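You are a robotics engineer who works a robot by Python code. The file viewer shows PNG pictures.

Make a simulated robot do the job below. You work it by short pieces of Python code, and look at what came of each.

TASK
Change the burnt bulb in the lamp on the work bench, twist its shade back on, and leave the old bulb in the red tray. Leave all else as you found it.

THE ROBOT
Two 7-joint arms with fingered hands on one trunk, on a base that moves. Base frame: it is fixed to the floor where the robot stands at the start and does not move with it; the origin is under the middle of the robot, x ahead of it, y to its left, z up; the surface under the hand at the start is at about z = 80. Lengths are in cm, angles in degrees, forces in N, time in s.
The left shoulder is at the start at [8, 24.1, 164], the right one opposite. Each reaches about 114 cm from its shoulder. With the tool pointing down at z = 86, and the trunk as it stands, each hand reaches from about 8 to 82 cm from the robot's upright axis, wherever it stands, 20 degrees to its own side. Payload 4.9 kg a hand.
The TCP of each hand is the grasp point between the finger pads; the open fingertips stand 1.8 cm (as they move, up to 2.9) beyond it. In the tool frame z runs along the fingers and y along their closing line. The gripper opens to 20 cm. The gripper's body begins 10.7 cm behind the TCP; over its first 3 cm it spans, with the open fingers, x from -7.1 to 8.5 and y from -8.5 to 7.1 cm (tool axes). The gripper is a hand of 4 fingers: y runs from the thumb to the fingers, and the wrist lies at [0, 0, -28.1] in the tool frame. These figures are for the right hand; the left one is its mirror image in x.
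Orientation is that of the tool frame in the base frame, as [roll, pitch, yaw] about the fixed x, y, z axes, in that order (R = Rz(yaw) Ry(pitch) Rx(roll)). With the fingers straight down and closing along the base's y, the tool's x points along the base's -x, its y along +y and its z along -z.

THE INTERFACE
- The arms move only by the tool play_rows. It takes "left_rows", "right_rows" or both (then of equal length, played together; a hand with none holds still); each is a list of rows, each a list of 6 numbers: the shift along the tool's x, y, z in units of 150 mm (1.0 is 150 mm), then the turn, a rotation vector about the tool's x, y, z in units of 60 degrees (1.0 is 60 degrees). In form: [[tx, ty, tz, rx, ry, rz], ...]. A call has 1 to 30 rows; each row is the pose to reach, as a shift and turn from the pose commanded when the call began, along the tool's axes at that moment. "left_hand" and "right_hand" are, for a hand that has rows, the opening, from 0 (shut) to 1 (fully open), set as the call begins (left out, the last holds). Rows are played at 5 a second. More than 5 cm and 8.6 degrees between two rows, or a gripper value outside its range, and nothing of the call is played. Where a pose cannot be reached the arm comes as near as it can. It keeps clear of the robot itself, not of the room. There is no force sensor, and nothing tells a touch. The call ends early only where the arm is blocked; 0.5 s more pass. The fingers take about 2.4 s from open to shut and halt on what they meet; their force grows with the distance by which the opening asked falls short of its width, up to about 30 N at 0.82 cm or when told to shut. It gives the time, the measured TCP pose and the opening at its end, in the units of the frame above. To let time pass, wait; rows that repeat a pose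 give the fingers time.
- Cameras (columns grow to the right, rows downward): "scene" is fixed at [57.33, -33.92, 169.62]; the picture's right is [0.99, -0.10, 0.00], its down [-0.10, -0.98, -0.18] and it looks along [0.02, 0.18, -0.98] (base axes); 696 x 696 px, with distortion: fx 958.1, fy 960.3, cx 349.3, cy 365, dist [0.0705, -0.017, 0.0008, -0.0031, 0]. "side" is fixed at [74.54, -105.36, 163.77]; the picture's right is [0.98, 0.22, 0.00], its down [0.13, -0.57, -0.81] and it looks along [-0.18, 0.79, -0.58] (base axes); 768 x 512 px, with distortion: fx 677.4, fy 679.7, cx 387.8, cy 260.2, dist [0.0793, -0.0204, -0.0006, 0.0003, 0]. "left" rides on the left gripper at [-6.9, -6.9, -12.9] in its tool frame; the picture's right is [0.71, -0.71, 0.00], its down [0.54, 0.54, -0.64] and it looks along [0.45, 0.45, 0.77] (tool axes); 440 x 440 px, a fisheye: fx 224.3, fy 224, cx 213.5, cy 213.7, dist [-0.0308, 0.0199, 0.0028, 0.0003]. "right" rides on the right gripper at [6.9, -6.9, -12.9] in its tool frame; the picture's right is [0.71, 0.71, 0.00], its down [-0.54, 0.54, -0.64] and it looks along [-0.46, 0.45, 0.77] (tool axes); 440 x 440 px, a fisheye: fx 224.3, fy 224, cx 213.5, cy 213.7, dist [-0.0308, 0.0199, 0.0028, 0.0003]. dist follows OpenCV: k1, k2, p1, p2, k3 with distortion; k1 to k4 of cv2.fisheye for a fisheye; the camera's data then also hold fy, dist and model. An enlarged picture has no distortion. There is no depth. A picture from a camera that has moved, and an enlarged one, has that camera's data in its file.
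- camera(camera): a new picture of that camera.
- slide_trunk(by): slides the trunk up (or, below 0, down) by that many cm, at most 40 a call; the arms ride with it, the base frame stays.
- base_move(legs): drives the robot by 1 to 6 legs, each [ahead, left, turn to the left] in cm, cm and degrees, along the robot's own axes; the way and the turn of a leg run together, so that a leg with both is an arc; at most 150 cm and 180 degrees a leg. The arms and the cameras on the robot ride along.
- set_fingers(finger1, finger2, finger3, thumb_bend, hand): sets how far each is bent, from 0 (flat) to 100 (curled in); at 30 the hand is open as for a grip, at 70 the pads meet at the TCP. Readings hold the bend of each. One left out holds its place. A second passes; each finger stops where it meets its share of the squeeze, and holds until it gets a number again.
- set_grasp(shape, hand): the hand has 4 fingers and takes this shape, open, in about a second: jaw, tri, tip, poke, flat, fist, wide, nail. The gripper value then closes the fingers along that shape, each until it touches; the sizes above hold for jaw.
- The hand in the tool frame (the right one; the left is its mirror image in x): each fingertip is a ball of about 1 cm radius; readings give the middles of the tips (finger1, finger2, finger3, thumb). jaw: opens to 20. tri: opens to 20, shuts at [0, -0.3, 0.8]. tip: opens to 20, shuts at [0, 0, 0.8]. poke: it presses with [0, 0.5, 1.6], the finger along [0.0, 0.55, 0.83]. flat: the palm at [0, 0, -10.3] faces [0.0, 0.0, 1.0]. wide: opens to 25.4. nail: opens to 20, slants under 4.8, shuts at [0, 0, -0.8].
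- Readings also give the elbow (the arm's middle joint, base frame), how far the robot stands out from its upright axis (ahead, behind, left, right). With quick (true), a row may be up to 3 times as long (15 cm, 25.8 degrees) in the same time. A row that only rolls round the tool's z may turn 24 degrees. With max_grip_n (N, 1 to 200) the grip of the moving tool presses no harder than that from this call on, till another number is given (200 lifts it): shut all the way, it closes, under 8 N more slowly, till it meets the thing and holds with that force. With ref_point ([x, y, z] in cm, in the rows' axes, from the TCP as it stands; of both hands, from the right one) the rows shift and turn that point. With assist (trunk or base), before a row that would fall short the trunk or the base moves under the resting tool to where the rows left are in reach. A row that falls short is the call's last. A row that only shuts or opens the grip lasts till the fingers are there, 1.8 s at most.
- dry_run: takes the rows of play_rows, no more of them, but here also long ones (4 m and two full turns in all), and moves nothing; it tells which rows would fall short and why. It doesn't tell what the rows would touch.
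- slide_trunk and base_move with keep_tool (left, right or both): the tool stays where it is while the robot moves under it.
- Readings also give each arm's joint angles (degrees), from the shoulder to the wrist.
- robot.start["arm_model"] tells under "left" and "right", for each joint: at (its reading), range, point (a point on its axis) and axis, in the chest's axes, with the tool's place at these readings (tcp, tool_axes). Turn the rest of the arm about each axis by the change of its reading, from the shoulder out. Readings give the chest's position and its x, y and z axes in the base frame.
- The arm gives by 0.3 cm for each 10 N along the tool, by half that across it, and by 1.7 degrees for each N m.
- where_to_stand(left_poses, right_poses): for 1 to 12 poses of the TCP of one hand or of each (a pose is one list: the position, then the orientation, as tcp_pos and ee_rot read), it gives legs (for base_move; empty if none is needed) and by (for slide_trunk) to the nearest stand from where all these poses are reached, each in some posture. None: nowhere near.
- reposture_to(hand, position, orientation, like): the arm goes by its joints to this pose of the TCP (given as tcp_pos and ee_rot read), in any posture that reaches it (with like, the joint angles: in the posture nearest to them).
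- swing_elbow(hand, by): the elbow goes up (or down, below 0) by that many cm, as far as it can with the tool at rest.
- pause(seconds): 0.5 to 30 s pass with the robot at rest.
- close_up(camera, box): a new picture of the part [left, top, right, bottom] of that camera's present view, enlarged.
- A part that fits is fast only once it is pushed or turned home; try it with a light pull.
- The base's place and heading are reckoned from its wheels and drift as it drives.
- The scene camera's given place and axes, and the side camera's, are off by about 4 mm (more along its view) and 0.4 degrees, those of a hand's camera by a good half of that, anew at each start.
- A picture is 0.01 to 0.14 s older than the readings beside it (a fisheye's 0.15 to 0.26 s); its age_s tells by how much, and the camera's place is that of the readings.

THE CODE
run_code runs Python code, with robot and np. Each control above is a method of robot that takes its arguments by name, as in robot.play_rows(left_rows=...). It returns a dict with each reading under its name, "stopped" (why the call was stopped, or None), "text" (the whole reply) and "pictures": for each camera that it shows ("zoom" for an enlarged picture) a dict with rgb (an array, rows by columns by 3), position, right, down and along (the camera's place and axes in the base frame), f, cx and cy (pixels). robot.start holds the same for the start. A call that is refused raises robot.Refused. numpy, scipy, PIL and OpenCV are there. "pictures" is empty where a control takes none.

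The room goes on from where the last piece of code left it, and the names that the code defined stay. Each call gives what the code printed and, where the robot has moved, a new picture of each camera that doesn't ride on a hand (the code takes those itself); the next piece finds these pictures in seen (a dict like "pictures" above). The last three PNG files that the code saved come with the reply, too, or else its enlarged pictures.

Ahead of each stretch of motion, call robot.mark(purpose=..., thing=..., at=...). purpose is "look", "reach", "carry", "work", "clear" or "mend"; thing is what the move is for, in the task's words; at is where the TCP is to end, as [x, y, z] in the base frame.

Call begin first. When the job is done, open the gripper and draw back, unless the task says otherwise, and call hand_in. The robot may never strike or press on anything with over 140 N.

Request:
begin()

```text
The code runs in /workdir/runs/start0.
t: 0.0
left_tcp_pos: [58.55, 5.16, 106.3]
left_ee_rot: [179.9, -0.1, 180.0]
left_width: 19.99
left_shape: jaw
left_bend: [30.0, 30.0, 30.0, 30.0]
left_fingertips: [[-11.01, -0.01, 0.76], [-0.07, 10.99, 0.79], [11.02, 0.03, 0.78], [-0.03, -11.06, 0.82]]
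left_joint angles: [-21.2, 13.1, 0.8, 101.0, -0.2, -114.0, 110.4]
left_elbow: [21.45, 19.14, 121.54]
right_tcp_pos: [48.86, -46.97, 101.07]
right_ee_rot: [179.9, -0.2, -179.9]
right_width: 19.99
right_shape: jaw
right_bend: [30.0, 30.0, 30.0, 30.0]
right_fingertips: [[10.86, -0.02, 0.81], [0.02, 10.93, 0.82], [-10.9, -0.02, 0.79], [-0.01, -10.95, 0.8]]
right_joint angles: [3.2, 2.9, 27.3, 106.9, -1.3, -109.3, -120.8]
right_elbow: [13.82, -25.98, 119.77]
trunk travel left (down, up): [-65.8, 18.2]
robot x, y, heading: [-0.39, -0.48, 0.2]
stands out: [70.6, 30.0, 34.0, 59.1]
chest position: [0.46, -0.14, 163.94]
chest axes: [[1.0, 0.0, -0.0031], [0.0, 1.0, 0.0011], [0.0031, -0.0011, 1.0]]
at 0 s; pictures: scene, side
```

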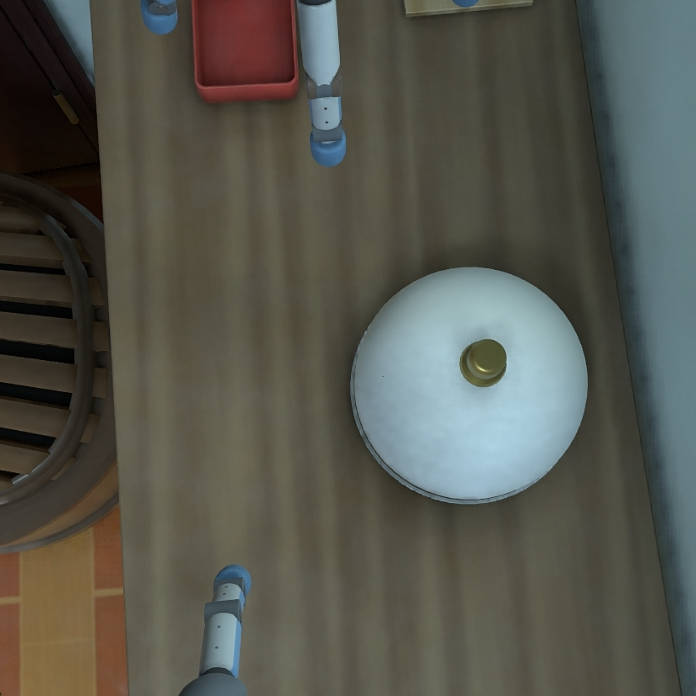

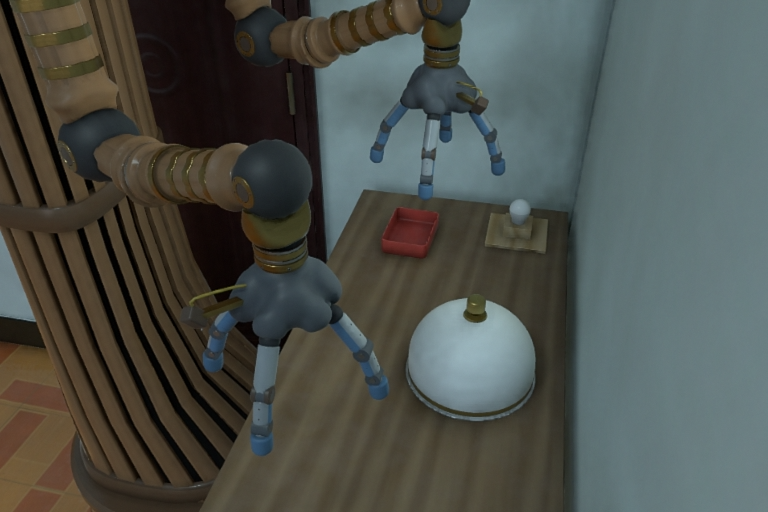

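```python
from PIL import Image
import cv2, json
print(robot.start.keys())
for k,v in robot.start.items():
    if k not in('pictures','text'): print(k,v)
def save(p,name,scale=1):
    im=Image.fromarray(p['rgb'])
    if scale!=1: im=im.resize((im.width*scale,im.height*scale),Image.LANCZOS)
    im.save(name)
L0=robot.camera(camera='left')['pictures']['left']; R0=robot.camera(camera='right')['pictures']['right']
print({k:v for k,v in L0.items() if k!='rgb'})
save(L0,'l.png',2); save(R0,'r.png',2)
z=robot.close_up(camera='side',box=[390,270,550,430])['pictures']['zoom']; save(z,'z.png'); Z1=z
print({k:v for k,v in z.items() if k!='rgb'}, z['rgb'].shape)
```

```text
dict_keys(['stopped', 'text', 't', 'left_tcp_pos', 'left_ee_rot', 'left_width', 'left_shape', 'left_bend', 'left_fingertips', 'left_joint angles', 'left_elbow', 'right_tcp_pos', 'right_ee_rot', 'right_width', 'right_shape', 'right_bend', 'right_fingertips', 'right_joint angles', 'right_elbow', 'trunk travel left (down, up)', 'robot x, y, heading', 'stands out', 'chest position', 'chest axes', 'pictures', 'arm_model'])
stopped None
t 0.0
left_tcp_pos [58.55, 5.16, 106.3]
left_ee_rot [179.9, -0.1, 180.0]
left_width 19.99
left_shape jaw
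left_bend [30.0, 30.0, 30.0, 30.0]
left_fingertips [[-11.01, -0.01, 0.76], [-0.07, 10.99, 0.79], [11.02, 0.03, 0.78], [-0.03, -11.06, 0.82]]
left_joint angles [-21.2, 13.1, 0.8, 101.0, -0.2, -114.0, 110.4]
left_elbow [21.45, 19.14, 121.54]
right_tcp_pos [48.86, -46.97, 101.07]
right_ee_rot [179.9, -0.2, -179.9]
right_width 19.99
right_shape jaw
right_bend [30.0, 30.0, 30.0, 30.0]
right_fingertips [[10.86, -0.02, 0.81], [0.02, 10.93, 0.82], [-10.9, -0.02, 0.79], [-0.01, -10.95, 0.8]]
right_joint angles [3.2, 2.9, 27.3, 106.9, -1.3, -109.3, -120.8]
right_elbow [13.82, -25.98, 119.77]
trunk travel left (down, up) [-65.8, 18.2]
robot x, y, heading [-0.39, -0.48, 0.2]
stands out [70.6, 30.0, 34.0, 59.1]
chest position [0.46, -0.14, 163.94]
chest axes [[1.0, 0.0, -0.0031], [0.0, 1.0, 0.0011], [0.0031, -0.0011, 1.0]]
arm_model {'left': {'at': [-21.25, 13.14, 0.79, 100.99, -0.23, -114.02, 110.39], 'range': [[-107.0, 107.0], [-66.0, 124.0], [-147.0, 147.0], [2.0, 147.0], [-164.0, 164.0], [-115.0, 115.0], [-172.0, 172.0]], 'point': [[7.45, 24.29, 11.04], [7.49, 24.28, 0.01], [10.37, 23.16, -13.04], [20.87, 19.14, -42.55], [33.75, 14.34, -40.88], [57.72, 5.42, -29.32], [57.76, 5.41, -36.32]], 'axis': [[-0.0031, 0.0011, 1.0], [-0.3624, -0.932, -0.0001], [-0.2149, 0.0835, 0.9731], [-0.3499, -0.9368, 0.0031], [-0.8541, 0.3176, -0.4119], [-0.3483, -0.9374, -0.0006], [-0.0052, 0.0013, 1.0]], 'slides': [False, False, False, False, False, False, False], 'tcp': [57.87, 5.38, -57.39], 'tool_axes': [[-1.0, 0.0, -0.0052], [0.0, 1.0, -0.0013], [0.0052, -0.0013, -1.0]]}, 'right': {'at': [3.15, 2.86, 27.26, 106.85, -1.34, -109.28, -120.84], 'range': [[-107.0, 107.0], [-66.0, 124.0], [-147.0, 147.0], [2.0, 147.0], [-164.0, 164.0], [-115.0, 115.0], [-172.0, 172.0]], 'point': [[7.45, -23.9, 11.1],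 [7.49, -23.91, 0.07], [8.2, -23.96, -13.33], [13.42, -26.18, -44.39], [25.35, -33.18, -43.87], [48.05, -46.75, -34.46], [48.09, -46.76, -41.46]], 'axis': [[0.0031, -0.0011, -1.0], [-0.055, -0.9985, 0.001], [0.053, -0.0039, -0.9986], [-0.5056, -0.8624, -0.0235], [0.8088, -0.4833, 0.3351], [-0.5125, -0.8587, -0.0015], [0.0052, -0.0014, -1.0]], 'slides': [False, False, False, False, False, False, False], 'tcp': [48.2, -46.79, -62.53], 'tool_axes': [[-1.0, -0.0002, -0.0052], [-0.0001, 1.0, -0.0014], [0.0052, -0.0014, -1.0]]}}
{'position': array([ 65.52,  -1.74, 119.12]), 'right': array([-0.7069, -0.7073, -0.    ]), 'down': array([-0.541 ,  0.5407,  0.6441]), 'along': array([-0.4556,  0.4554, -0.7649]), 'f': 224.3, 'cx': 213.5, 'cy': 213.7, 'fy': 224.0, 'dist': array([-0.0308,  0.0199,  0.0028,  0.0003]), 'model': 'fisheye', 'age_s': 0.179}
{'position': array([  74.54, -105.36,  163.77]), 'right': array([0.9756, 0.2194, 0.    ]), 'down': array([ 0.1277, -0.5679, -0.8131]), 'along': array([-0.1784,  0.7933, -0.5821]), 'f': 2185.0, 'cx': 120.0, 'cy': -31.6, 'age_s': 0.03} (512, 768, 3)
at 0 s; pictures: l.png, r.png, z.png
```

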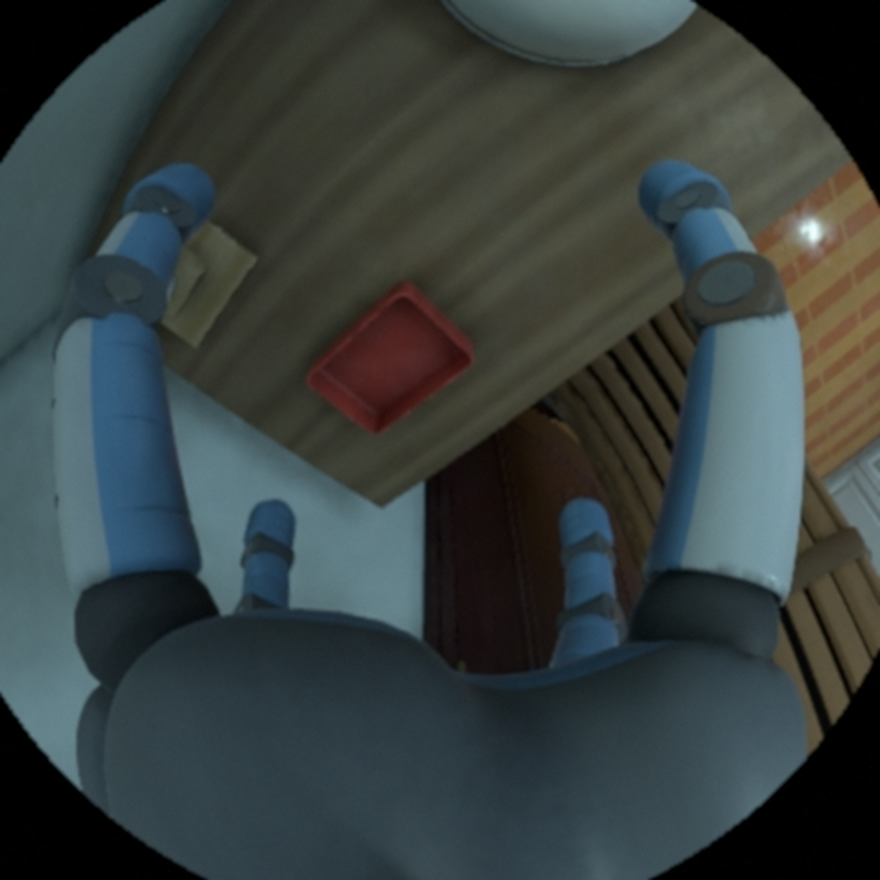

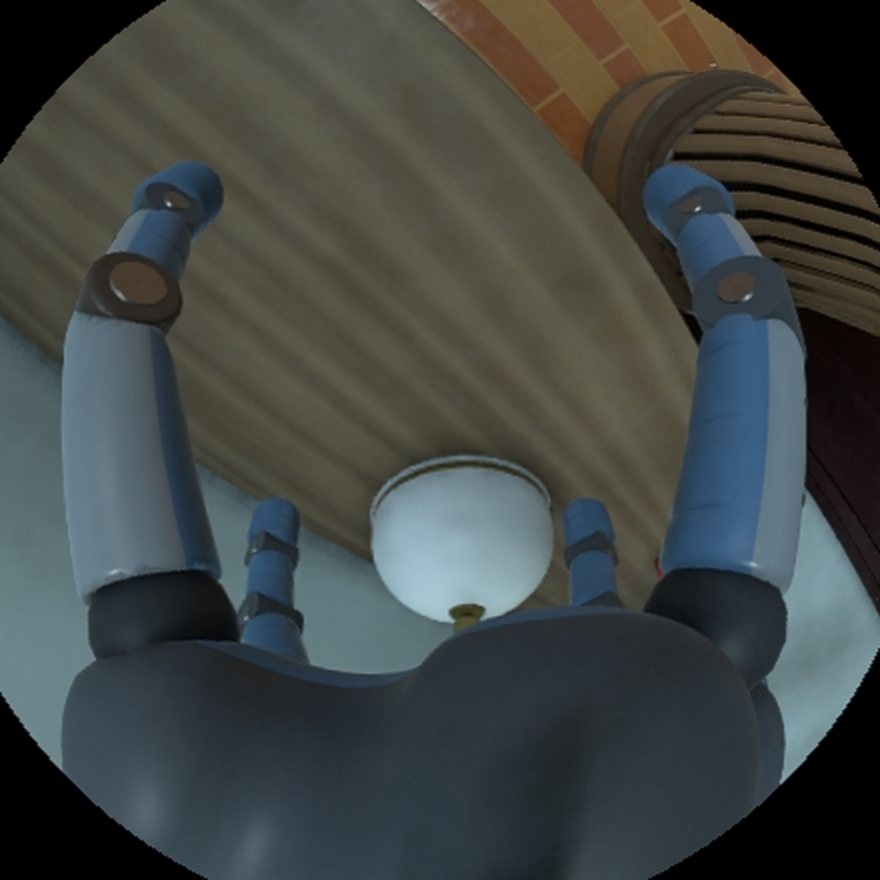

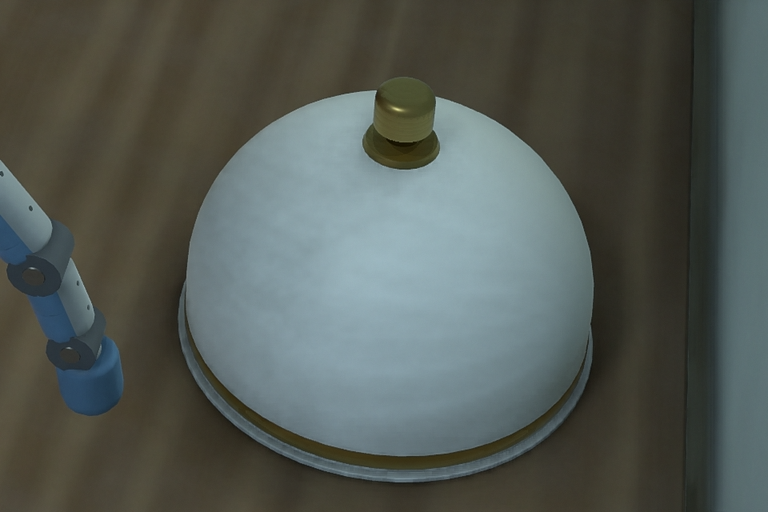

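```python
def zoom(cam,box,name=None):
    z=robot.close_up(camera=cam,box=box)['pictures']['zoom']
    if name: save(z,name)
    return z
Z2=zoom('side',[465,180,585,260],'z2.png')
Z3=zoom('scene',[330,245,610,525],'z3.png')
Z4=zoom('scene',[425,305,541,421],'z4.png')
for z in (Z2,Z3,Z4): print({k:v for k,v in z.items() if k!='rgb'}, z['rgb'].shape)
print({k:v for k,v in robot.start['pictures']['scene'].items() if k!='rgb'})
```

```text
{'position': array([  74.54, -105.36,  163.77]), 'right': array([0.9756, 0.2194, 0.    ]), 'down': array([ 0.1277, -0.5679, -0.8131]), 'along': array([-0.1784,  0.7933, -0.5821]), 'f': 4358.9, 'cx': -494.2, 'cy': 512.9, 'age_s': 0.03} (512, 768, 3)
{'position': array([ 57.33, -33.92, 169.62]), 'right': array([ 0.995 , -0.0999,  0.    ]), 'down': array([-0.0983, -0.9791, -0.1779]), 'along': array([ 0.0178,  0.177 , -0.9841]), 'f': 2387.3, 'cx': 47.9, 'cy': 298.6, 'age_s': 0.02} (696, 696, 3)
{'position': array([ 57.33, -33.92, 169.62]), 'right': array([ 0.995 , -0.0999,  0.    ]), 'down': array([-0.0983, -0.9791, -0.1779]), 'along': array([ 0.0178,  0.177 , -0.9841]), 'f': 5759.2, 'cx': -455.1, 'cy': 360.1, 'age_s': 0.02} (696, 696, 3)
{'position': array([ 57.33, -33.92, 169.62]), 'right': array([ 0.995 , -0.0999,  0.    ]), 'down': array([-0.0983, -0.9791, -0.1779]), 'along': array([ 0.0178,  0.177 , -0.9841]), 'f': 958.1, 'cx': 349.3, 'cy': 365.0, 'fy': 960.3, 'dist': array([ 0.0705, -0.017 ,  0.0008, -0.0031,  0.    ]), 'model': 'radial', 'age_s': 0.02}
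at 0 s; pictures: z2.png, z3.png, z4.png
```

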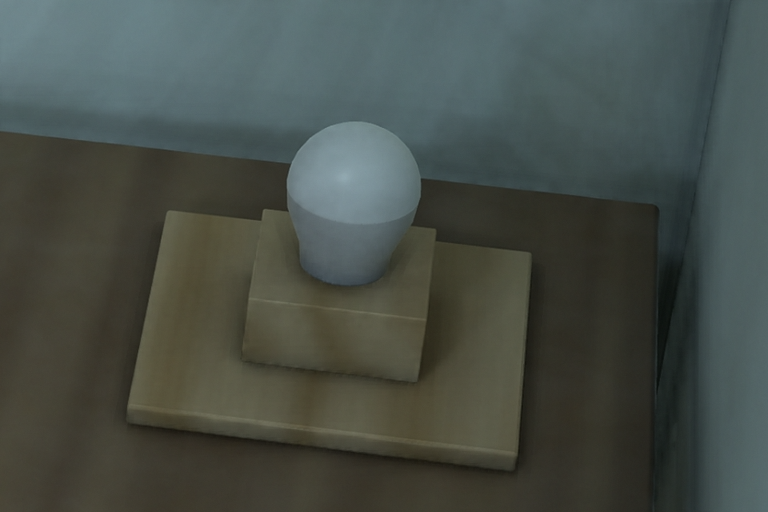

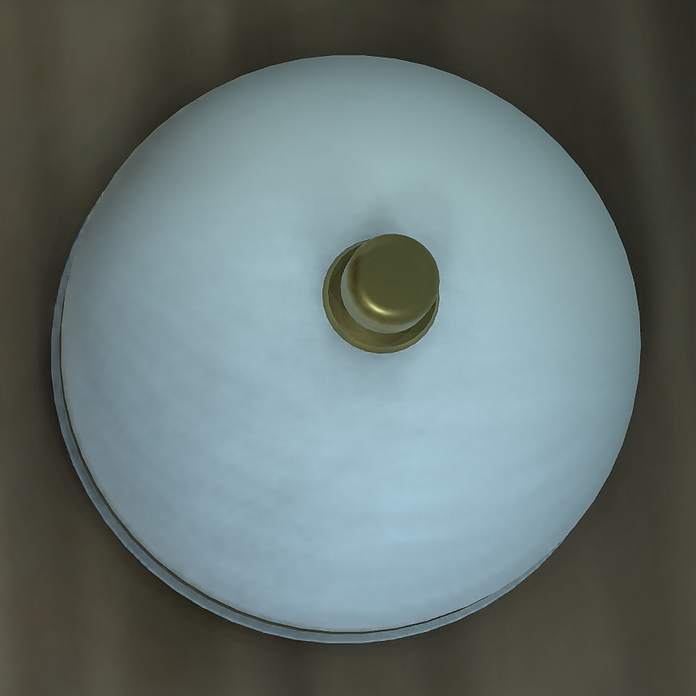

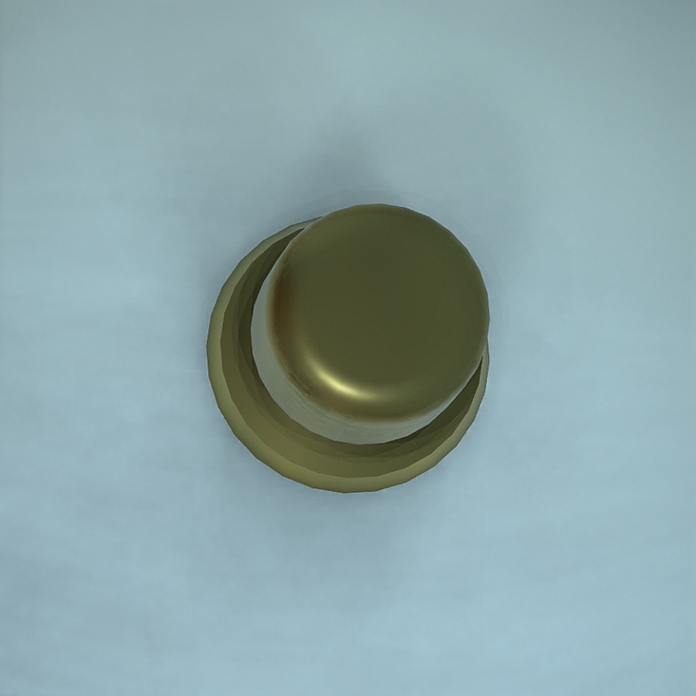

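```python
from scipy.spatial.transform import Rotation as Rot
from scipy.optimize import least_squares
def ray(p,u,v):
    f=p['f']; fy=p.get('fy',f) or f
    K=np.array([[f,0,p['cx']],[0,fy,p['cy']],[0,0,1.]])
    m=p.get('model')
    if m=='fisheye':
        xd=(u-p['cx'])/f; yd=(v-p['cy'])/fy; td=np.hypot(xd,yd); k=p['dist']; t=td
        for i in range(20):
            t=td/(1+k[0]*t**2+k[1]*t**4+k[2]*t**6+k[3]*t**8)
        d=np.array([np.sin(t)*xd/td,np.sin(t)*yd/td,np.cos(t)])
    elif m is not None:
        x,y=cv2.undistortPoints(np.array([[[u,v]]],float),K,np.array(p['dist']))[0,0]; d=np.array([x,y,1])
    else:
        d=np.array([(u-p['cx'])/f,(v-p['cy'])/fy,1])
    d=d[0]*np.array(p['right'])+d[1]*np.array(p['down'])+d[2]*np.array(p['along'])
    return np.array(p['position'],float),d/np.linalg.norm(d)
def proj(p,X):
    X=np.atleast_2d(np.array(X,float))-np.array(p['position'])
    c=np.stack([X@np.array(p['right']),X@np.array(p['down']),X@np.array(p['along'])],1)
    f=p['f']; fy=p.get('fy',f) or f; m=p.get('model')
    if m=='fisheye':
        r=np.hypot(c[:,0],c[:,1]); t=np.arctan2(r,c[:,2]); k=p['dist']
        td=t*(1+k[0]*t**2+k[1]*t**4+k[2]*t**6+k[3]*t**8)
        x=td*c[:,0]/r; y=td*c[:,1]/r
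    else:
        x=c[:,0]/c[:,2]; y=c[:,1]/c[:,2]
        if m is not None:
            k1,k2,p1,p2,k3=p['dist']; r2=x*x+y*y; s=1+k1*r2+k2*r2**2+k3*r2**3
            x,y=x*s+2*p1*x*y+p2*(r2+2*x*x), y*s+p1*(r2+2*y*y)+2*p2*x*y
    return np.stack([x*f+p['cx'],y*fy+p['cy']],1)
def onz(p,u,v,z):
    o,d=ray(p,u,v); return o+d*(z-o[2])/d[2]
def tri(*obs):
    A=np.zeros((3,3));b=np.zeros(3);rs=[ray(*o) for o in obs]
    for o,d in rs:
        M=np.eye(3)-np.outer(d,d);A+=M;b+=M@o
    X=np.linalg.solve(A,b)
    return X.round(2),[round(float(np.linalg.norm(np.cross(X-o,d))),2) for o,d in rs]
S0=robot.start['pictures']['scene']; D0=robot.start['pictures']['side']
print('knob top',tri((Z4,381,309),(Z1,405,95)))
print('flange',tri((Z4,348,353),(Z1,401,144)))
print('knob w/ right', tri((Z4,348,353),(Z1,401,144),(R0,467/2,611/2)))
# fingertips for calibration
for h in('left','right'):
    R=Rot.from_euler('xyz',robot.start[h+'_ee_rot'],degrees=True).as_matrix()
    tips=np.array(robot.start[h+'_tcp_pos'])+np.array(robot.start[h+'_fingertips'])@R.T
    print(h,tips.round(1),'\nscene',proj(S0,tips).round(0),'\nside',proj(D0,tips).round(0))
print('bulb',onz(Z2,354,187,87), onz(Z2,354,187,88))
print('board corner', tri((S0,406,16),(Z2,127,422)), tri((S0,533,6),(Z2,516,470)))
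print('L board corner', tri((S0,405,13),(Z2,128,405),(L0,257/2,259/2)))
print('tray', [onz(D0,*q,83.5).round(1) for q in [(397,207),(440,212),(428,247),(382,241)]])
print('table edge',onz(S0,90,0,80),onz(S0,128,690,80),onz(S0,577,0,80),onz(S0,680,690,80), onz(D0,364,190,80),onz(D0,569,212,80))
```

```text
knob top (array([ 69.67, -21.14,  96.53]), [0.21, 0.21])
flange (array([ 69.69, -21.14,  93.41]), [0.23, 0.23])
knob w/ right (array([ 69.56, -20.76,  92.91]), [0.35, 0.38, 0.38])
left [[ 69.6   5.2 105.5]
 [ 58.6  16.2 105.5]
 [ 47.5   5.2 105.5]
 [ 58.6  -5.9 105.5]] 
scene [[ 463.  -23.]
 [ 298. -148.]
 [ 159.    4.]
 [ 327.  137.]] 
side [[495. 171.]
 [445. 139.]
 [377. 158.]
 [424. 195.]]
right [[ 38.  -47.  100.3]
 [ 48.8 -36.  100.3]
 [ 59.8 -47.  100.2]
 [ 48.9 -57.9 100.3]] 
scene [[ 82. 769.]
 [232. 583.]
 [403. 731.]
 [256. 929.]] 
side [[214. 365.]
 [318. 323.]
 [375. 392.]
 [262. 446.]]
bulb [74.8190192  24.00485143 87.        ] [74.81538472 22.31975502 88.        ]
board corner (array([68.25, 16.38, 81.45]), [0.18, 0.18]) (array([80.94, 16.08, 81.6 ]), [0.26, 0.26])
L board corner (array([68.15, 16.99, 81.67]), [0.44, 0.24, 0.33])
tray [array([47.4, 24.8, 83.5]), array([57.3, 24.8, 83.5]), array([57.1, 10.5, 83.5]), array([47.2, 10.6, 83.5])]
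table edge [36.8166525  21.78981919 80.        ] [ 36.59746977 -44.84897209  80.        ] [85.59033334 17.05058721 80.        ] [ 85.201819   -49.70858601  80.        ] [36.57073889 36.58166247 80.        ] [86.02600564 36.95636036 80.        ]
at 0 s; pictures: none, as the robot has not moved
```

```python
from PIL import ImageDraw
def tipsof(st,h):
    R=Rot.from_euler('xyz',st[h+'_ee_rot'],degrees=True).as_matrix()
    return np.array(st[h+'_tcp_pos'])+np.array(st[h+'_fingertips'])@R.T
allt=np.vstack([tipsof(robot.start,'left'),tipsof(robot.start,'right')])
tiles=[];cal=[]
for cam,P in(('side',D0),('scene',S0)):
    H,W=P['rgb'].shape[:2]
    for i,X in enumerate(allt):
        u,v=proj(P,X)[0]
        if not(0<u<W and -5<v<H): continue
        hw=64 if cam=='side' else 58; hh=hw*H/W
        u0=min(max(u-hw,0),W-2*hw); v0=min(max(v-hh,0),H-2*hh)
        z=zoom(cam,[int(u0),int(v0),int(u0+2*hw),int(v0+2*hh)])
        uu,vv=proj(z,X)[0]; r=z['f']*1.0/((X-z['position'])@z['along'])
        im=Image.fromarray(z['rgb']); d=ImageDraw.Draw(im); d.ellipse([uu-r,vv-r,uu+r,vv+r],outline='red'); d.point([uu,vv],fill='red')
        s=100 if cam=='side' else 150
        t=im.crop((int(uu)-s,int(vv)-s,int(uu)+s,int(vv)+s)).resize((300,300)); ImageDraw.Draw(t).text((3,3),f'{cam}{i}',fill='yellow')
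        tiles.append(t); cal.append((cam,i,z,X,uu,vv,r,s))
M=Image.new('RGB',(1200,900))
for k,t in enumerate(tiles): M.paste(t,(300*(k%4),300*(k//4)))
M.save('m.png'); print([(c[0],c[1],round(c[6],1)) for c in cal])
```

```text
[('side', 0, np.float64(33.4)), ('side', 1, np.float64(30.7)), ('side', 2, np.float64(32.2)), ('side', 3, np.float64(35.2)), ('side', 4, np.float64(45.2)), ('side', 5, np.float64(42.0)), ('side', 6, np.float64(47.4)), ('side', 7, np.float64(51.5)), ('scene', 2, np.float64(83.0)), ('scene', 3, np.float64(84.6)), ('scene', 5, np.float64(85.3))]
at 0 s; pictures: m.png
```

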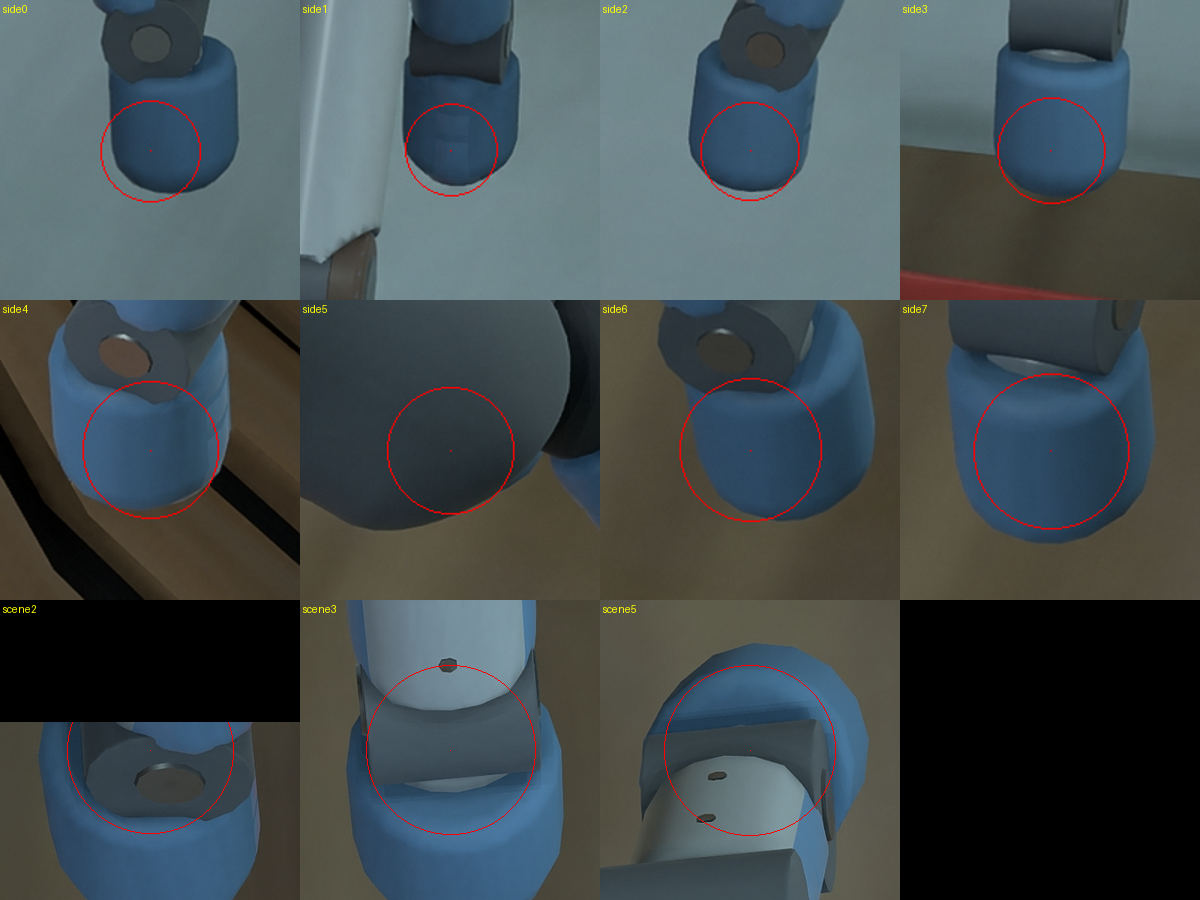

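```python
lp=[[69.5,-21,87,180,0,180],[69.5,-21,100,180,0,180],[52,17.5,86,180,0,180],[74.6,23,87,180,0,180],[74.6,23,98,180,0,180]]
rp=[[69.5,-21,95,180,0,180],[69.5,-21,110,180,0,180],[62,-55,108,180,0,180]]
print(robot.where_to_stand(left_poses=lp,right_poses=rp))
def Rof(e): return Rot.from_euler('xyz',e,degrees=True)
def down(yaw): return Rof([180,0,yaw])
def row_to(p0,R0,p,R):
    return list(R0.inv().apply(np.array(p)-p0)/15)+list(np.degrees((R0.inv()*R).as_rotvec())/60)
st=robot.start
r=robot.dry_run(left_rows=[row_to(np.array(st['left_tcp_pos']),Rof(st['left_ee_rot']),q[:3],Rof(q[3:])) for q in [lp[1],lp[0],lp[1],lp[2],lp[3]]])
print(r)
r=robot.dry_run(right_rows=[row_to(np.array(st['right_tcp_pos']),Rof(st['right_ee_rot']),q[:3],Rof(q[3:])) for q in [rp[1],rp[0],rp[1],rp[2]]])
print(r)
```

```text
{'stopped': None, 'text': 'legs: [[0.0, -15.0, 0.0]]\nby: -40.0', 'legs': [[0.0, -15.0, 0.0]], 'by': -40.0, 'pictures': {}}
{'stopped': None, 'text': 'left hand would fall short: row 2, 3 (row 2: the arm is stretched; short by 7.8 cm and 0.0 degrees; another posture of the arm reaches the last pose; with assist the robot looks for a place from which the rows are in reach)\nleft fingertips at the last pose, as now bent (base frame): [[85.5, 23.1, 86.2], [74.5, 34.1, 86.2], [63.5, 23.1, 86.2], [74.5, 12.1, 86.2]]', 'left hand would fall short': 'row 2, 3 (row 2: the arm is stretched; short by 7.8 cm and 0.0 degrees; another posture of the arm reaches the last pose; with assist the robot looks for a place from which the rows are in reach)', 'left fingertips at the last pose, as now bent (base frame)': [[85.5, 23.1, 86.2], [74.5, 34.1, 86.2], [63.5, 23.1, 86.2], [74.5, 12.1, 86.2]], 'pictures': {}}
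{'stopped': None, 'text': 'every row is in reach\nright fingertips at the last pose, as now bent (base frame): [[50.9, -54.9, 107.3], [61.8, -44.1, 107.3], [72.7, -55.0, 107.4], [61.8, -66.0, 107.4]]', 'every row is in reach': '', 'right fingertips at the last pose, as now bent (base frame)': [[50.9, -54.9, 107.3], [61.8, -44.1, 107.3], [72.7, -55.0, 107.4], [61.8, -66.0, 107.4]], 'pictures': {}}
at 0 s; pictures: scene, side
```

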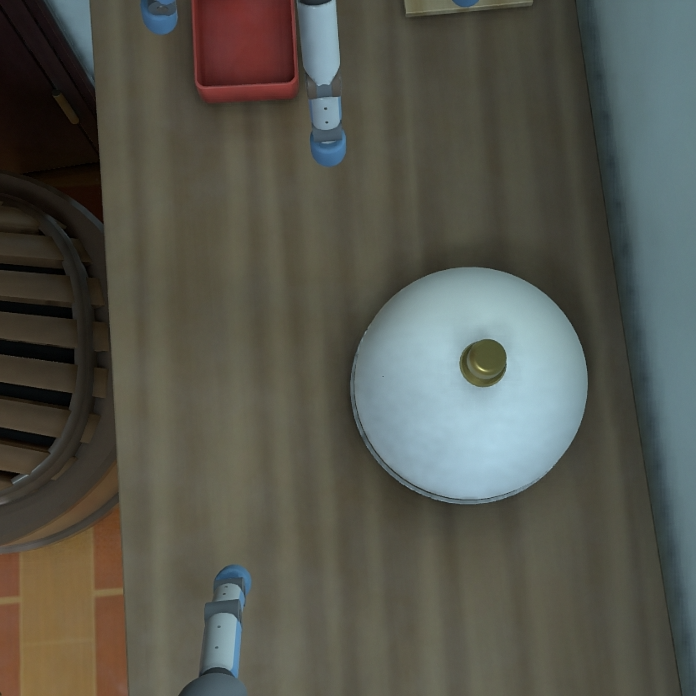

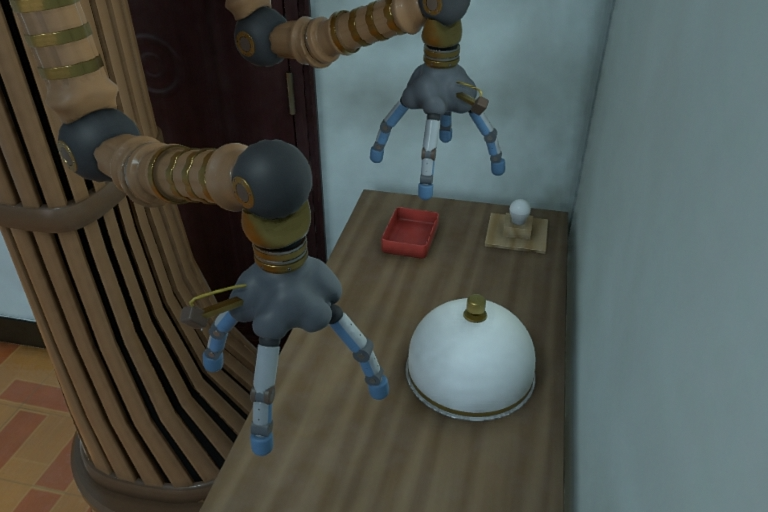

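```python
Z5=zoom('side',[416,270,536,350],'z5.png')
Z6=zoom('side',[400,345,544,441],'z6.png')
Z7=zoom('right',[175,215,290,330],'z7.png')
for z in (Z5,Z6,Z7): print({k:v for k,v in z.items() if k!='rgb'}, z['rgb'].shape)
```

```text
{'position': array([  74.54, -105.36,  163.77]), 'right': array([0.9756, 0.2194, 0.    ]), 'down': array([ 0.1277, -0.5679, -0.8131]), 'along': array([-0.1784,  0.7933, -0.5821]), 'f': 4354.5, 'cx': -180.9, 'cy': -62.7, 'age_s': 0.03} (512, 768, 3)
{'position': array([  74.54, -105.36,  163.77]), 'right': array([0.9756, 0.2194, 0.    ]), 'down': array([ 0.1277, -0.5679, -0.8131]), 'along': array([-0.1784,  0.7933, -0.5821]), 'f': 3631.1, 'cx': -65.0, 'cy': -450.3, 'age_s': 0.03} (512, 768, 3)
{'position': array([ 41.81, -53.98, 114.1 ]), 'right': array([-7.077e-01,  7.065e-01, -2.000e-04]), 'down': array([0.5408, 0.5419, 0.6433]), 'along': array([ 0.4545,  0.4552, -0.7657]), 'f': 733.8, 'cx': 144.8, 'cy': -4.5, 'age_s': 0.246} (440, 440, 3)
at 0 s; pictures: z5.png, z6.png, z7.png
```

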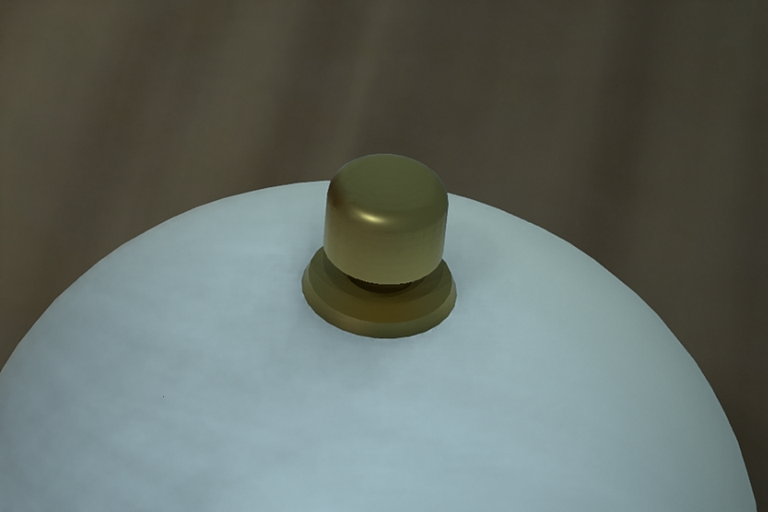

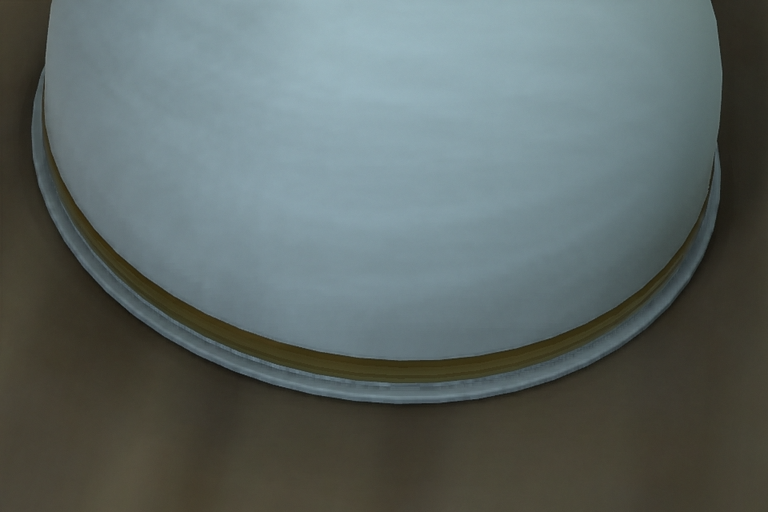

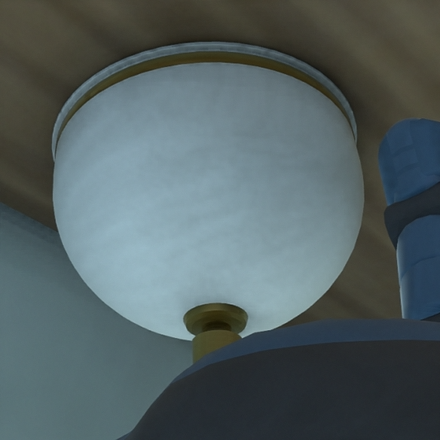

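```python
def adj(p,x):
    q=dict(p); Rr=Rot.from_rotvec(np.radians(x[3:6]))
    q['position']=np.array(p['position'])+x[:3]
    for k in('right','down','along'): q[k]=Rr.apply(np.array(p[k]))
    return q
def circ_res(p,pts,c,z,r):
    return [np.hypot(*(onz(p,u,v,z)[:2]-c))-r for u,v in pts]
plate=[('side',Z6,[(32,135),(38,185),(60,240),(100,292),(150,334),(220,371),(300,394),(400,404),(500,394),(580,365),(650,318),(700,255),(720,190)]),
('scene',Z3,[(52,360),(60,430),(100,522),(170,592),(250,630),(340,643),(430,630),(500,596)]),
('r',Z7,[(52,150),(70,103),(120,62),(205,41),(290,60),(340,100),(357,140)]),
('l',L0,[(u/2,v/2) for u,v in[(445,5),(470,30),(510,54),(570,66),(620,59),(660,38),(692,12)]])]
fl=[('side',Z5,[(302,285),(315,313),(345,332),(385,338),(425,331),(450,311),(456,290)]),
('scene',Z4,[(207,350),(225,422),(275,472),(350,492),(420,471),(470,420),(225,285),(270,238)]),
('r',Z7,[(183,320),(195,307),(215,303),(238,307),(248,319)])]
ci={'side':0,'scene':1,'r':2,'l':3}
def f(x):
    c=x[:2]; cams=x[6:].reshape(4,6); res=[]
    for n,p,pts in plate: res+=[a/0.1 for a in circ_res(adj(p,cams[ci[n]]),pts,c,x[2],x[3])]
    for n,p,pts in fl: res+=[a/0.05 for a in circ_res(adj(p,cams[ci[n]]),pts,c,x[4],x[5])]
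    for i,s in enumerate([1,1,.6,.6]): res+=list(cams[i,:3]/(0.3*s))+list(cams[i,3:]/(0.25*s))
    return res
s=least_squares(f,np.r_[69.5,-21,80.3,10.5,93,1.9,np.zeros(24)]); print(s.x[:6].round(2)); print(s.x[6:].reshape(4,6).round(2)); print(np.round(s.fun,1))
print(np.sqrt(np.diag(np.linalg.inv(s.jac.T@s.jac)))[:6].round(2))
CAM=s.x[6:].reshape(4,6); C=s.x[:2]
p=adj(Z5,CAM[0])
for z in np.arange(93,97.1,.5):
    pts=np.array([[C[0]+1.5*np.cos(a),C[1]+1.5*np.sin(a),z] for a in np.linspace(0,6.28,60)]); q=proj(p,pts); print(z,q.min(0).round(),q.max(0).round())
```

```text
[ 69.49 -20.54  80.94  10.94  93.32   1.92]
[[-0.16  0.24 -0.13  0.13 -0.01  0.15]
 [ 0.01  0.35  0.66  0.11  0.07  0.05]
 [ 0.12 -0.06  0.35  0.05 -0.09 -0.07]
 [-0.07 -0.16 -0.54  0.17 -0.05 -0.02]]
[-0.9 -0.5  0.4  1.1  1.7  1.6  0.8  0.  -0.3 -1.2 -1.5 -0.8  0.4 -1.7
 -0.8  0.6  0.6 -0.3 -1.  -0.8 -1.   0.3 -1.9  0.3  2.4 -1.5 -2.9  1.2
  1.8  2.2  2.1 -1.4 -3.9 -2.9  7.7 -0.8 -0.4  0.2 -0.6 -0.1  0.1  0.9
 -0.1  0.6  0.6  0.3 -0.5 -0.6 -0.6 -0.8  0.2  0.3  0.3  0.   1.  -0.5
  0.8 -0.4  0.5 -0.   0.6  0.   1.2  2.2  0.4  0.3  0.2  0.7 -0.3  2.
  0.4 -0.6 -0.5 -0.4 -0.9 -3.   1.2 -0.3 -0.2]
[0.15 0.15 0.23 0.04 0.2  0.02]
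93.0 [316. 260.] [437. 337.]
93.5 [318. 245.] [438. 322.]
94.0 [319. 229.] [440. 307.]
94.5 [320. 214.] [442. 291.]
95.0 [322. 198.] [443. 275.]
95.5 [323. 183.] [445. 260.]
96.0 [324. 167.] [447. 244.]
96.5 [326. 151.] [448. 228.]
97.0 [327. 135.] [450. 212.]
at 0 s; pictures: none, as the robot has not moved
```

```python
from scipy.spatial.transform import Slerp
from scipy.interpolate import PchipInterpolator
cmd={h:[np.array(robot.start[h+'_tcp_pos'],float),Rof(robot.start[h+'_ee_rot'])] for h in('left','right')}
yawc={'left':180.0,'right':180.1}
last=robot.start
def show(r,hs=('left','right')):
    print('t',r.get('t'),'stopped',r.get('stopped'))
    for h in hs:
        for k in('tcp_pos','ee_rot','width','bend','fingertips','joint angles','elbow'):
            if h+'_'+k in r: print(' ',h,k,r[h+'_'+k])
    ex=[l for l in r['text'].split('\n') if not l.startswith(('left_','right_','t:','chest','stands','robot x','trunk'))]
    print(ex, r.get('chest position'))
def plan(h,wps,v=3.5,w=7.5,n=None,ease=True):
    # wps: list of [x,y,z,yaw] (yaw unwrapped); smooth path from the commanded pose
    P=np.array([list(cmd[h][0])+[yawc[h]]]+[list(q) for q in wps],float)
    seg=np.maximum(np.linalg.norm(np.diff(P[:,:3],axis=0),axis=1)/v,np.abs(np.diff(P[:,3]))/w); seg=np.maximum(seg,1e-3)
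    s=np.r_[0,np.cumsum(seg)]; I=PchipInterpolator(s,P)
    ss=np.linspace(0,s[-1],400); Q=I(ss)
    d=np.r_[0,np.cumsum(np.maximum(np.maximum(np.linalg.norm(np.diff(Q[:,:3],axis=0),axis=1)/v,np.abs(np.diff(Q[:,3]))/w),1e-9))]
    if n is None: n=max(1,int(np.ceil(d[-1]))+(2 if ease and d[-1]>1.5 else 0))
    wt=np.ones(n)
    if ease and n>=4: wt[0]=wt[-1]=.35; wt[1]=wt[-2]=.75
    u=np.cumsum(wt)/wt.sum()*d[-1]
    return I(np.interp(u,d,ss))
def rows_of(h,Q): return [row_to(cmd[h][0],cmd[h][1],q[:3],down(q[3])) for q in Q]
def play(Qs,hand={},dry=False,quiet=False,**kw):
    global last
    a={h+'_rows':rows_of(h,Q) for h,Q in Qs.items()}
    if dry: r=robot.dry_run(**a); print(r['text']); return r
    for h,o in hand.items(): a[h+'_hand']=o
    r=robot.play_rows(**a,**kw); last=r
    for h,Q in Qs.items():
        cmd[h]=[np.array(Q[-1][:3],float),down(Q[-1][3])]; yawc[h]=float(Q[-1][3])
    if not quiet or r['stopped']: show(r,list(Qs))
    return r
Q=plan('right',[[58,-35,104,135],[69.5,-20.6,102,90]]); print(Q.round(1))
r=play({'right':Q},dry=True)
if 'every row is in reach' in r['text']:
    robot.mark(purpose='reach',thing='shade',at=[69.5,-20.6,96.9])
    play({'right':Q},hand={'right':0.35})
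    R1=robot.camera(camera='right')['pictures']['right']; save(R1,'r.png',2)
    Z8=zoom('side',[400,230,560,337],'z8.png')
```

```text
[[ 49.3 -46.4 101.4 177.7]
 [ 50.2 -45.1 101.9 172.6]
 [ 51.5 -43.4 102.6 165.8]
 [ 52.9 -41.6 103.1 158.9]
 [ 54.3 -39.8 103.5 152.1]
 [ 55.7 -37.9 103.8 145.3]
 [ 57.2 -36.  104.  138.5]
 [ 58.8 -34.  104.  131.6]
 [ 60.4 -32.  103.9 124.8]
 [ 62.  -29.9 103.8 118. ]
 [ 63.8 -27.7 103.5 111.2]
 [ 65.6 -25.5 103.1 104.3]
 [ 67.4 -23.2 102.7  97.5]
 [ 68.8 -21.4 102.2  92.4]
 [ 69.5 -20.6 102.   90. ]]
every row is in reach
right fingertips at the last pose, as now bent (base frame): [[69.4, -9.7, 101.3], [80.3, -20.6, 101.4], [69.4, -31.5, 101.3], [58.4, -20.6, 101.3]]
t 4.0 stopped None
  right tcp_pos [69.62, -20.59, 102.24]
  right ee_rot [179.7, 0.2, 90.0]
  right width 6.98
  right bend [56.0, 56.0, 56.0, 56.0]
  right fingertips [[4.38, 0.0, 0.76], [0.0, 4.41, 0.78], [-4.35, 0.07, 0.86], [0.01, -4.37, 0.78]]
  right joint angles [-19.7, 22.5, 22.4, 83.7, -8.9, -104.0, -3.4]
  right elbow [27.76, -18.72, 124.34]
["right joints allow a turn about the tool's z of: [210.0, -180.0]"] [0.69, 0.01, 164.07]
at 4 s; pictures: scene, side, r.png, z8.png
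```

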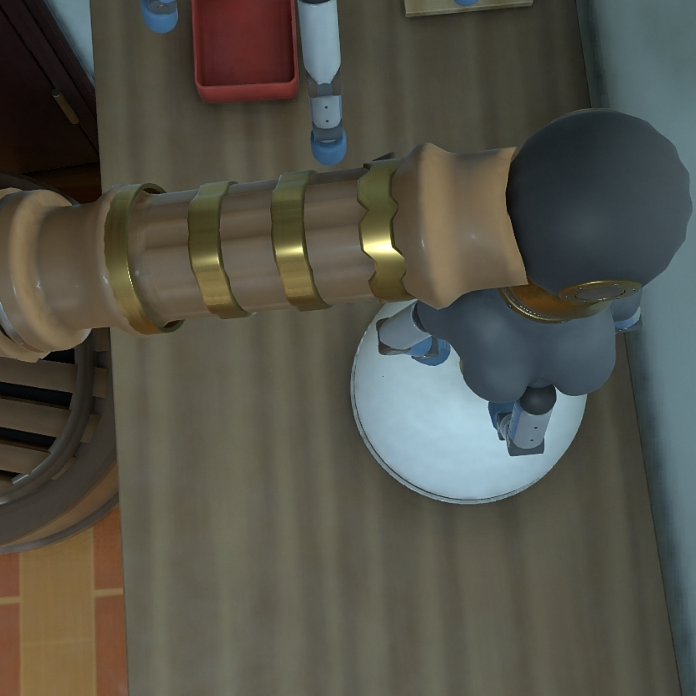

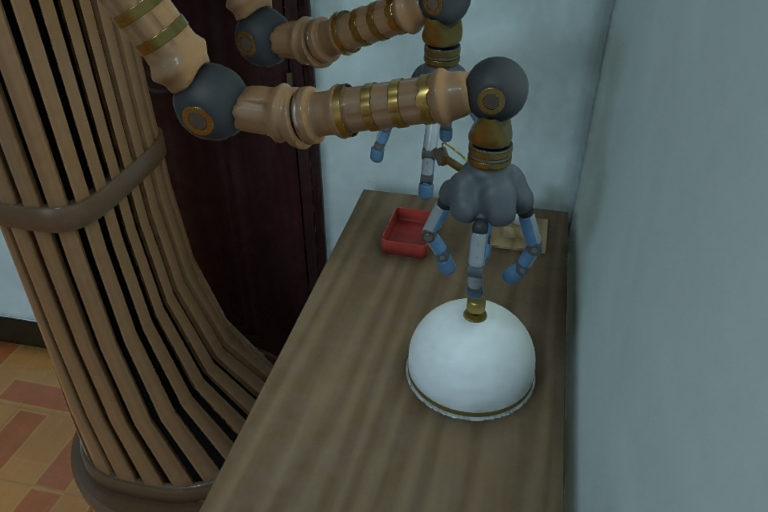

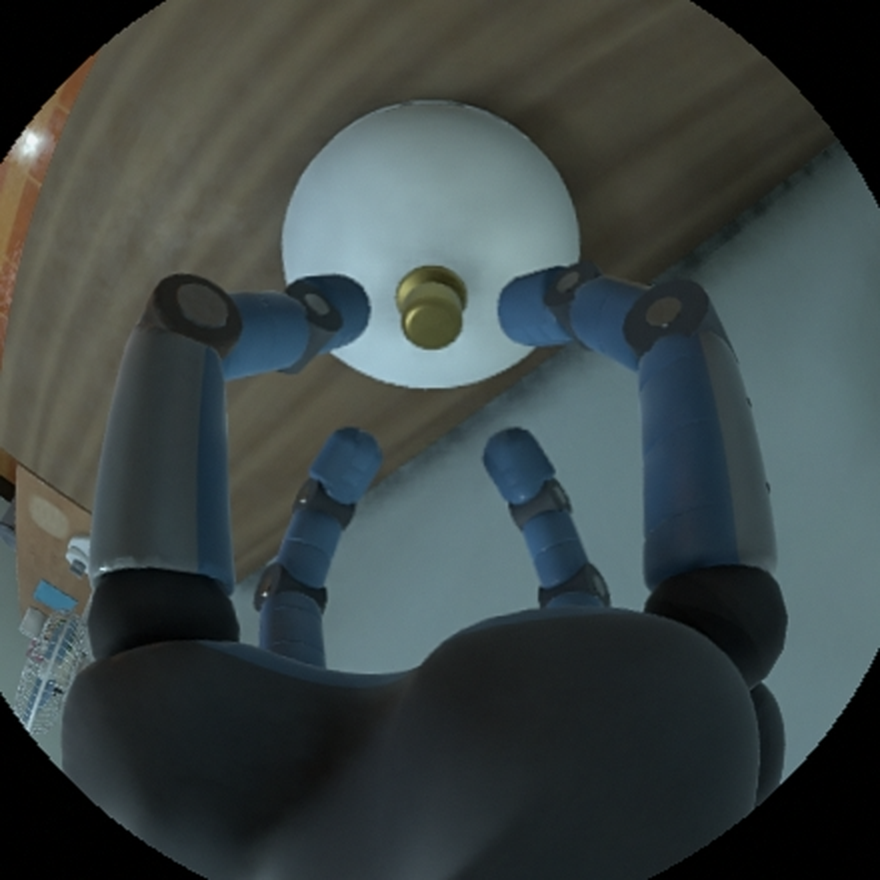

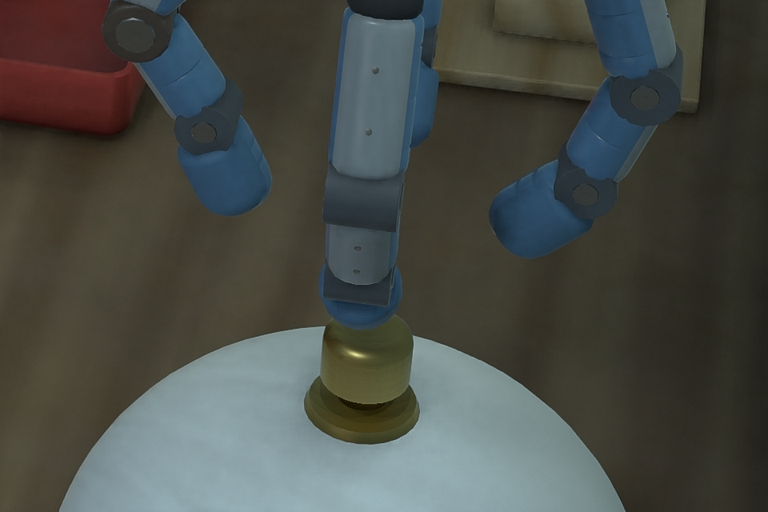

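```python
Z9=zoom('right',[160,120,270,260],'z9.png')
Z10=zoom('right',[180,120,254,194],'z10.png')
print({k:v for k,v in Z10.items() if k!='rgb'})
T=tipsof(last,'right'); print(T.round(2))
im=Image.fromarray(Z9['rgb']).resize((880,880),Image.LANCZOS); d=ImageDraw.Draw(im)
def circle3(c,r,n=72): return np.array([[c[0]+r*np.cos(a),c[1]+r*np.sin(a),c[2]] for a in np.linspace(0,2*np.pi,n)])
def drawc(d,p,c,r,sc=1,col='red'):
    q=(proj(p,circle3(c,r))+.5)*sc; d.line([tuple(a) for a in q],fill=col)
def drawball(d,p,X,r,sc=1,col='yellow'):
    u,v=(proj(p,X)[0]+.5)*sc; rr=p['f']*r/((np.array(X)-p['position'])@p['along'])*sc; d.ellipse([u-rr,v-rr,u+rr,v+rr],outline=col)
for z,r in((93.3,1.92),(94.7,1.5),(96.4,1.5)): drawc(d,Z9,[69.5,-20.6,z],r,2)
for X in T: drawball(d,Z9,X,1,2)
im.save('z9.png')
im=Image.fromarray(Z8['rgb']); d=ImageDraw.Draw(im); p=adj(Z8,CAM[0])
for z,r in((93.3,1.92),(94.7,1.5),(96.4,1.5)): drawc(d,p,[69.5,-20.6,z],r)
for X in T: drawball(d,p,X,1)
im.save('z8.png')
```

```text
{'position': array([ 62.5 , -13.63, 115.06]), 'right': array([ 7.078e-01,  7.064e-01, -6.000e-04]), 'down': array([ 0.5391, -0.5396,  0.6466]), 'along': array([ 0.4564, -0.458 , -0.7628]), 'f': 1206.1, 'cx': 199.1, 'cy': 545.9, 'age_s': 0.244}
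[[ 69.62 -16.21 101.46]
 [ 74.03 -20.59 101.48]
 [ 69.69 -24.94 101.4 ]
 [ 65.25 -20.58 101.44]]
at 4 s; pictures: z10.png, z9.png, z8.png
```

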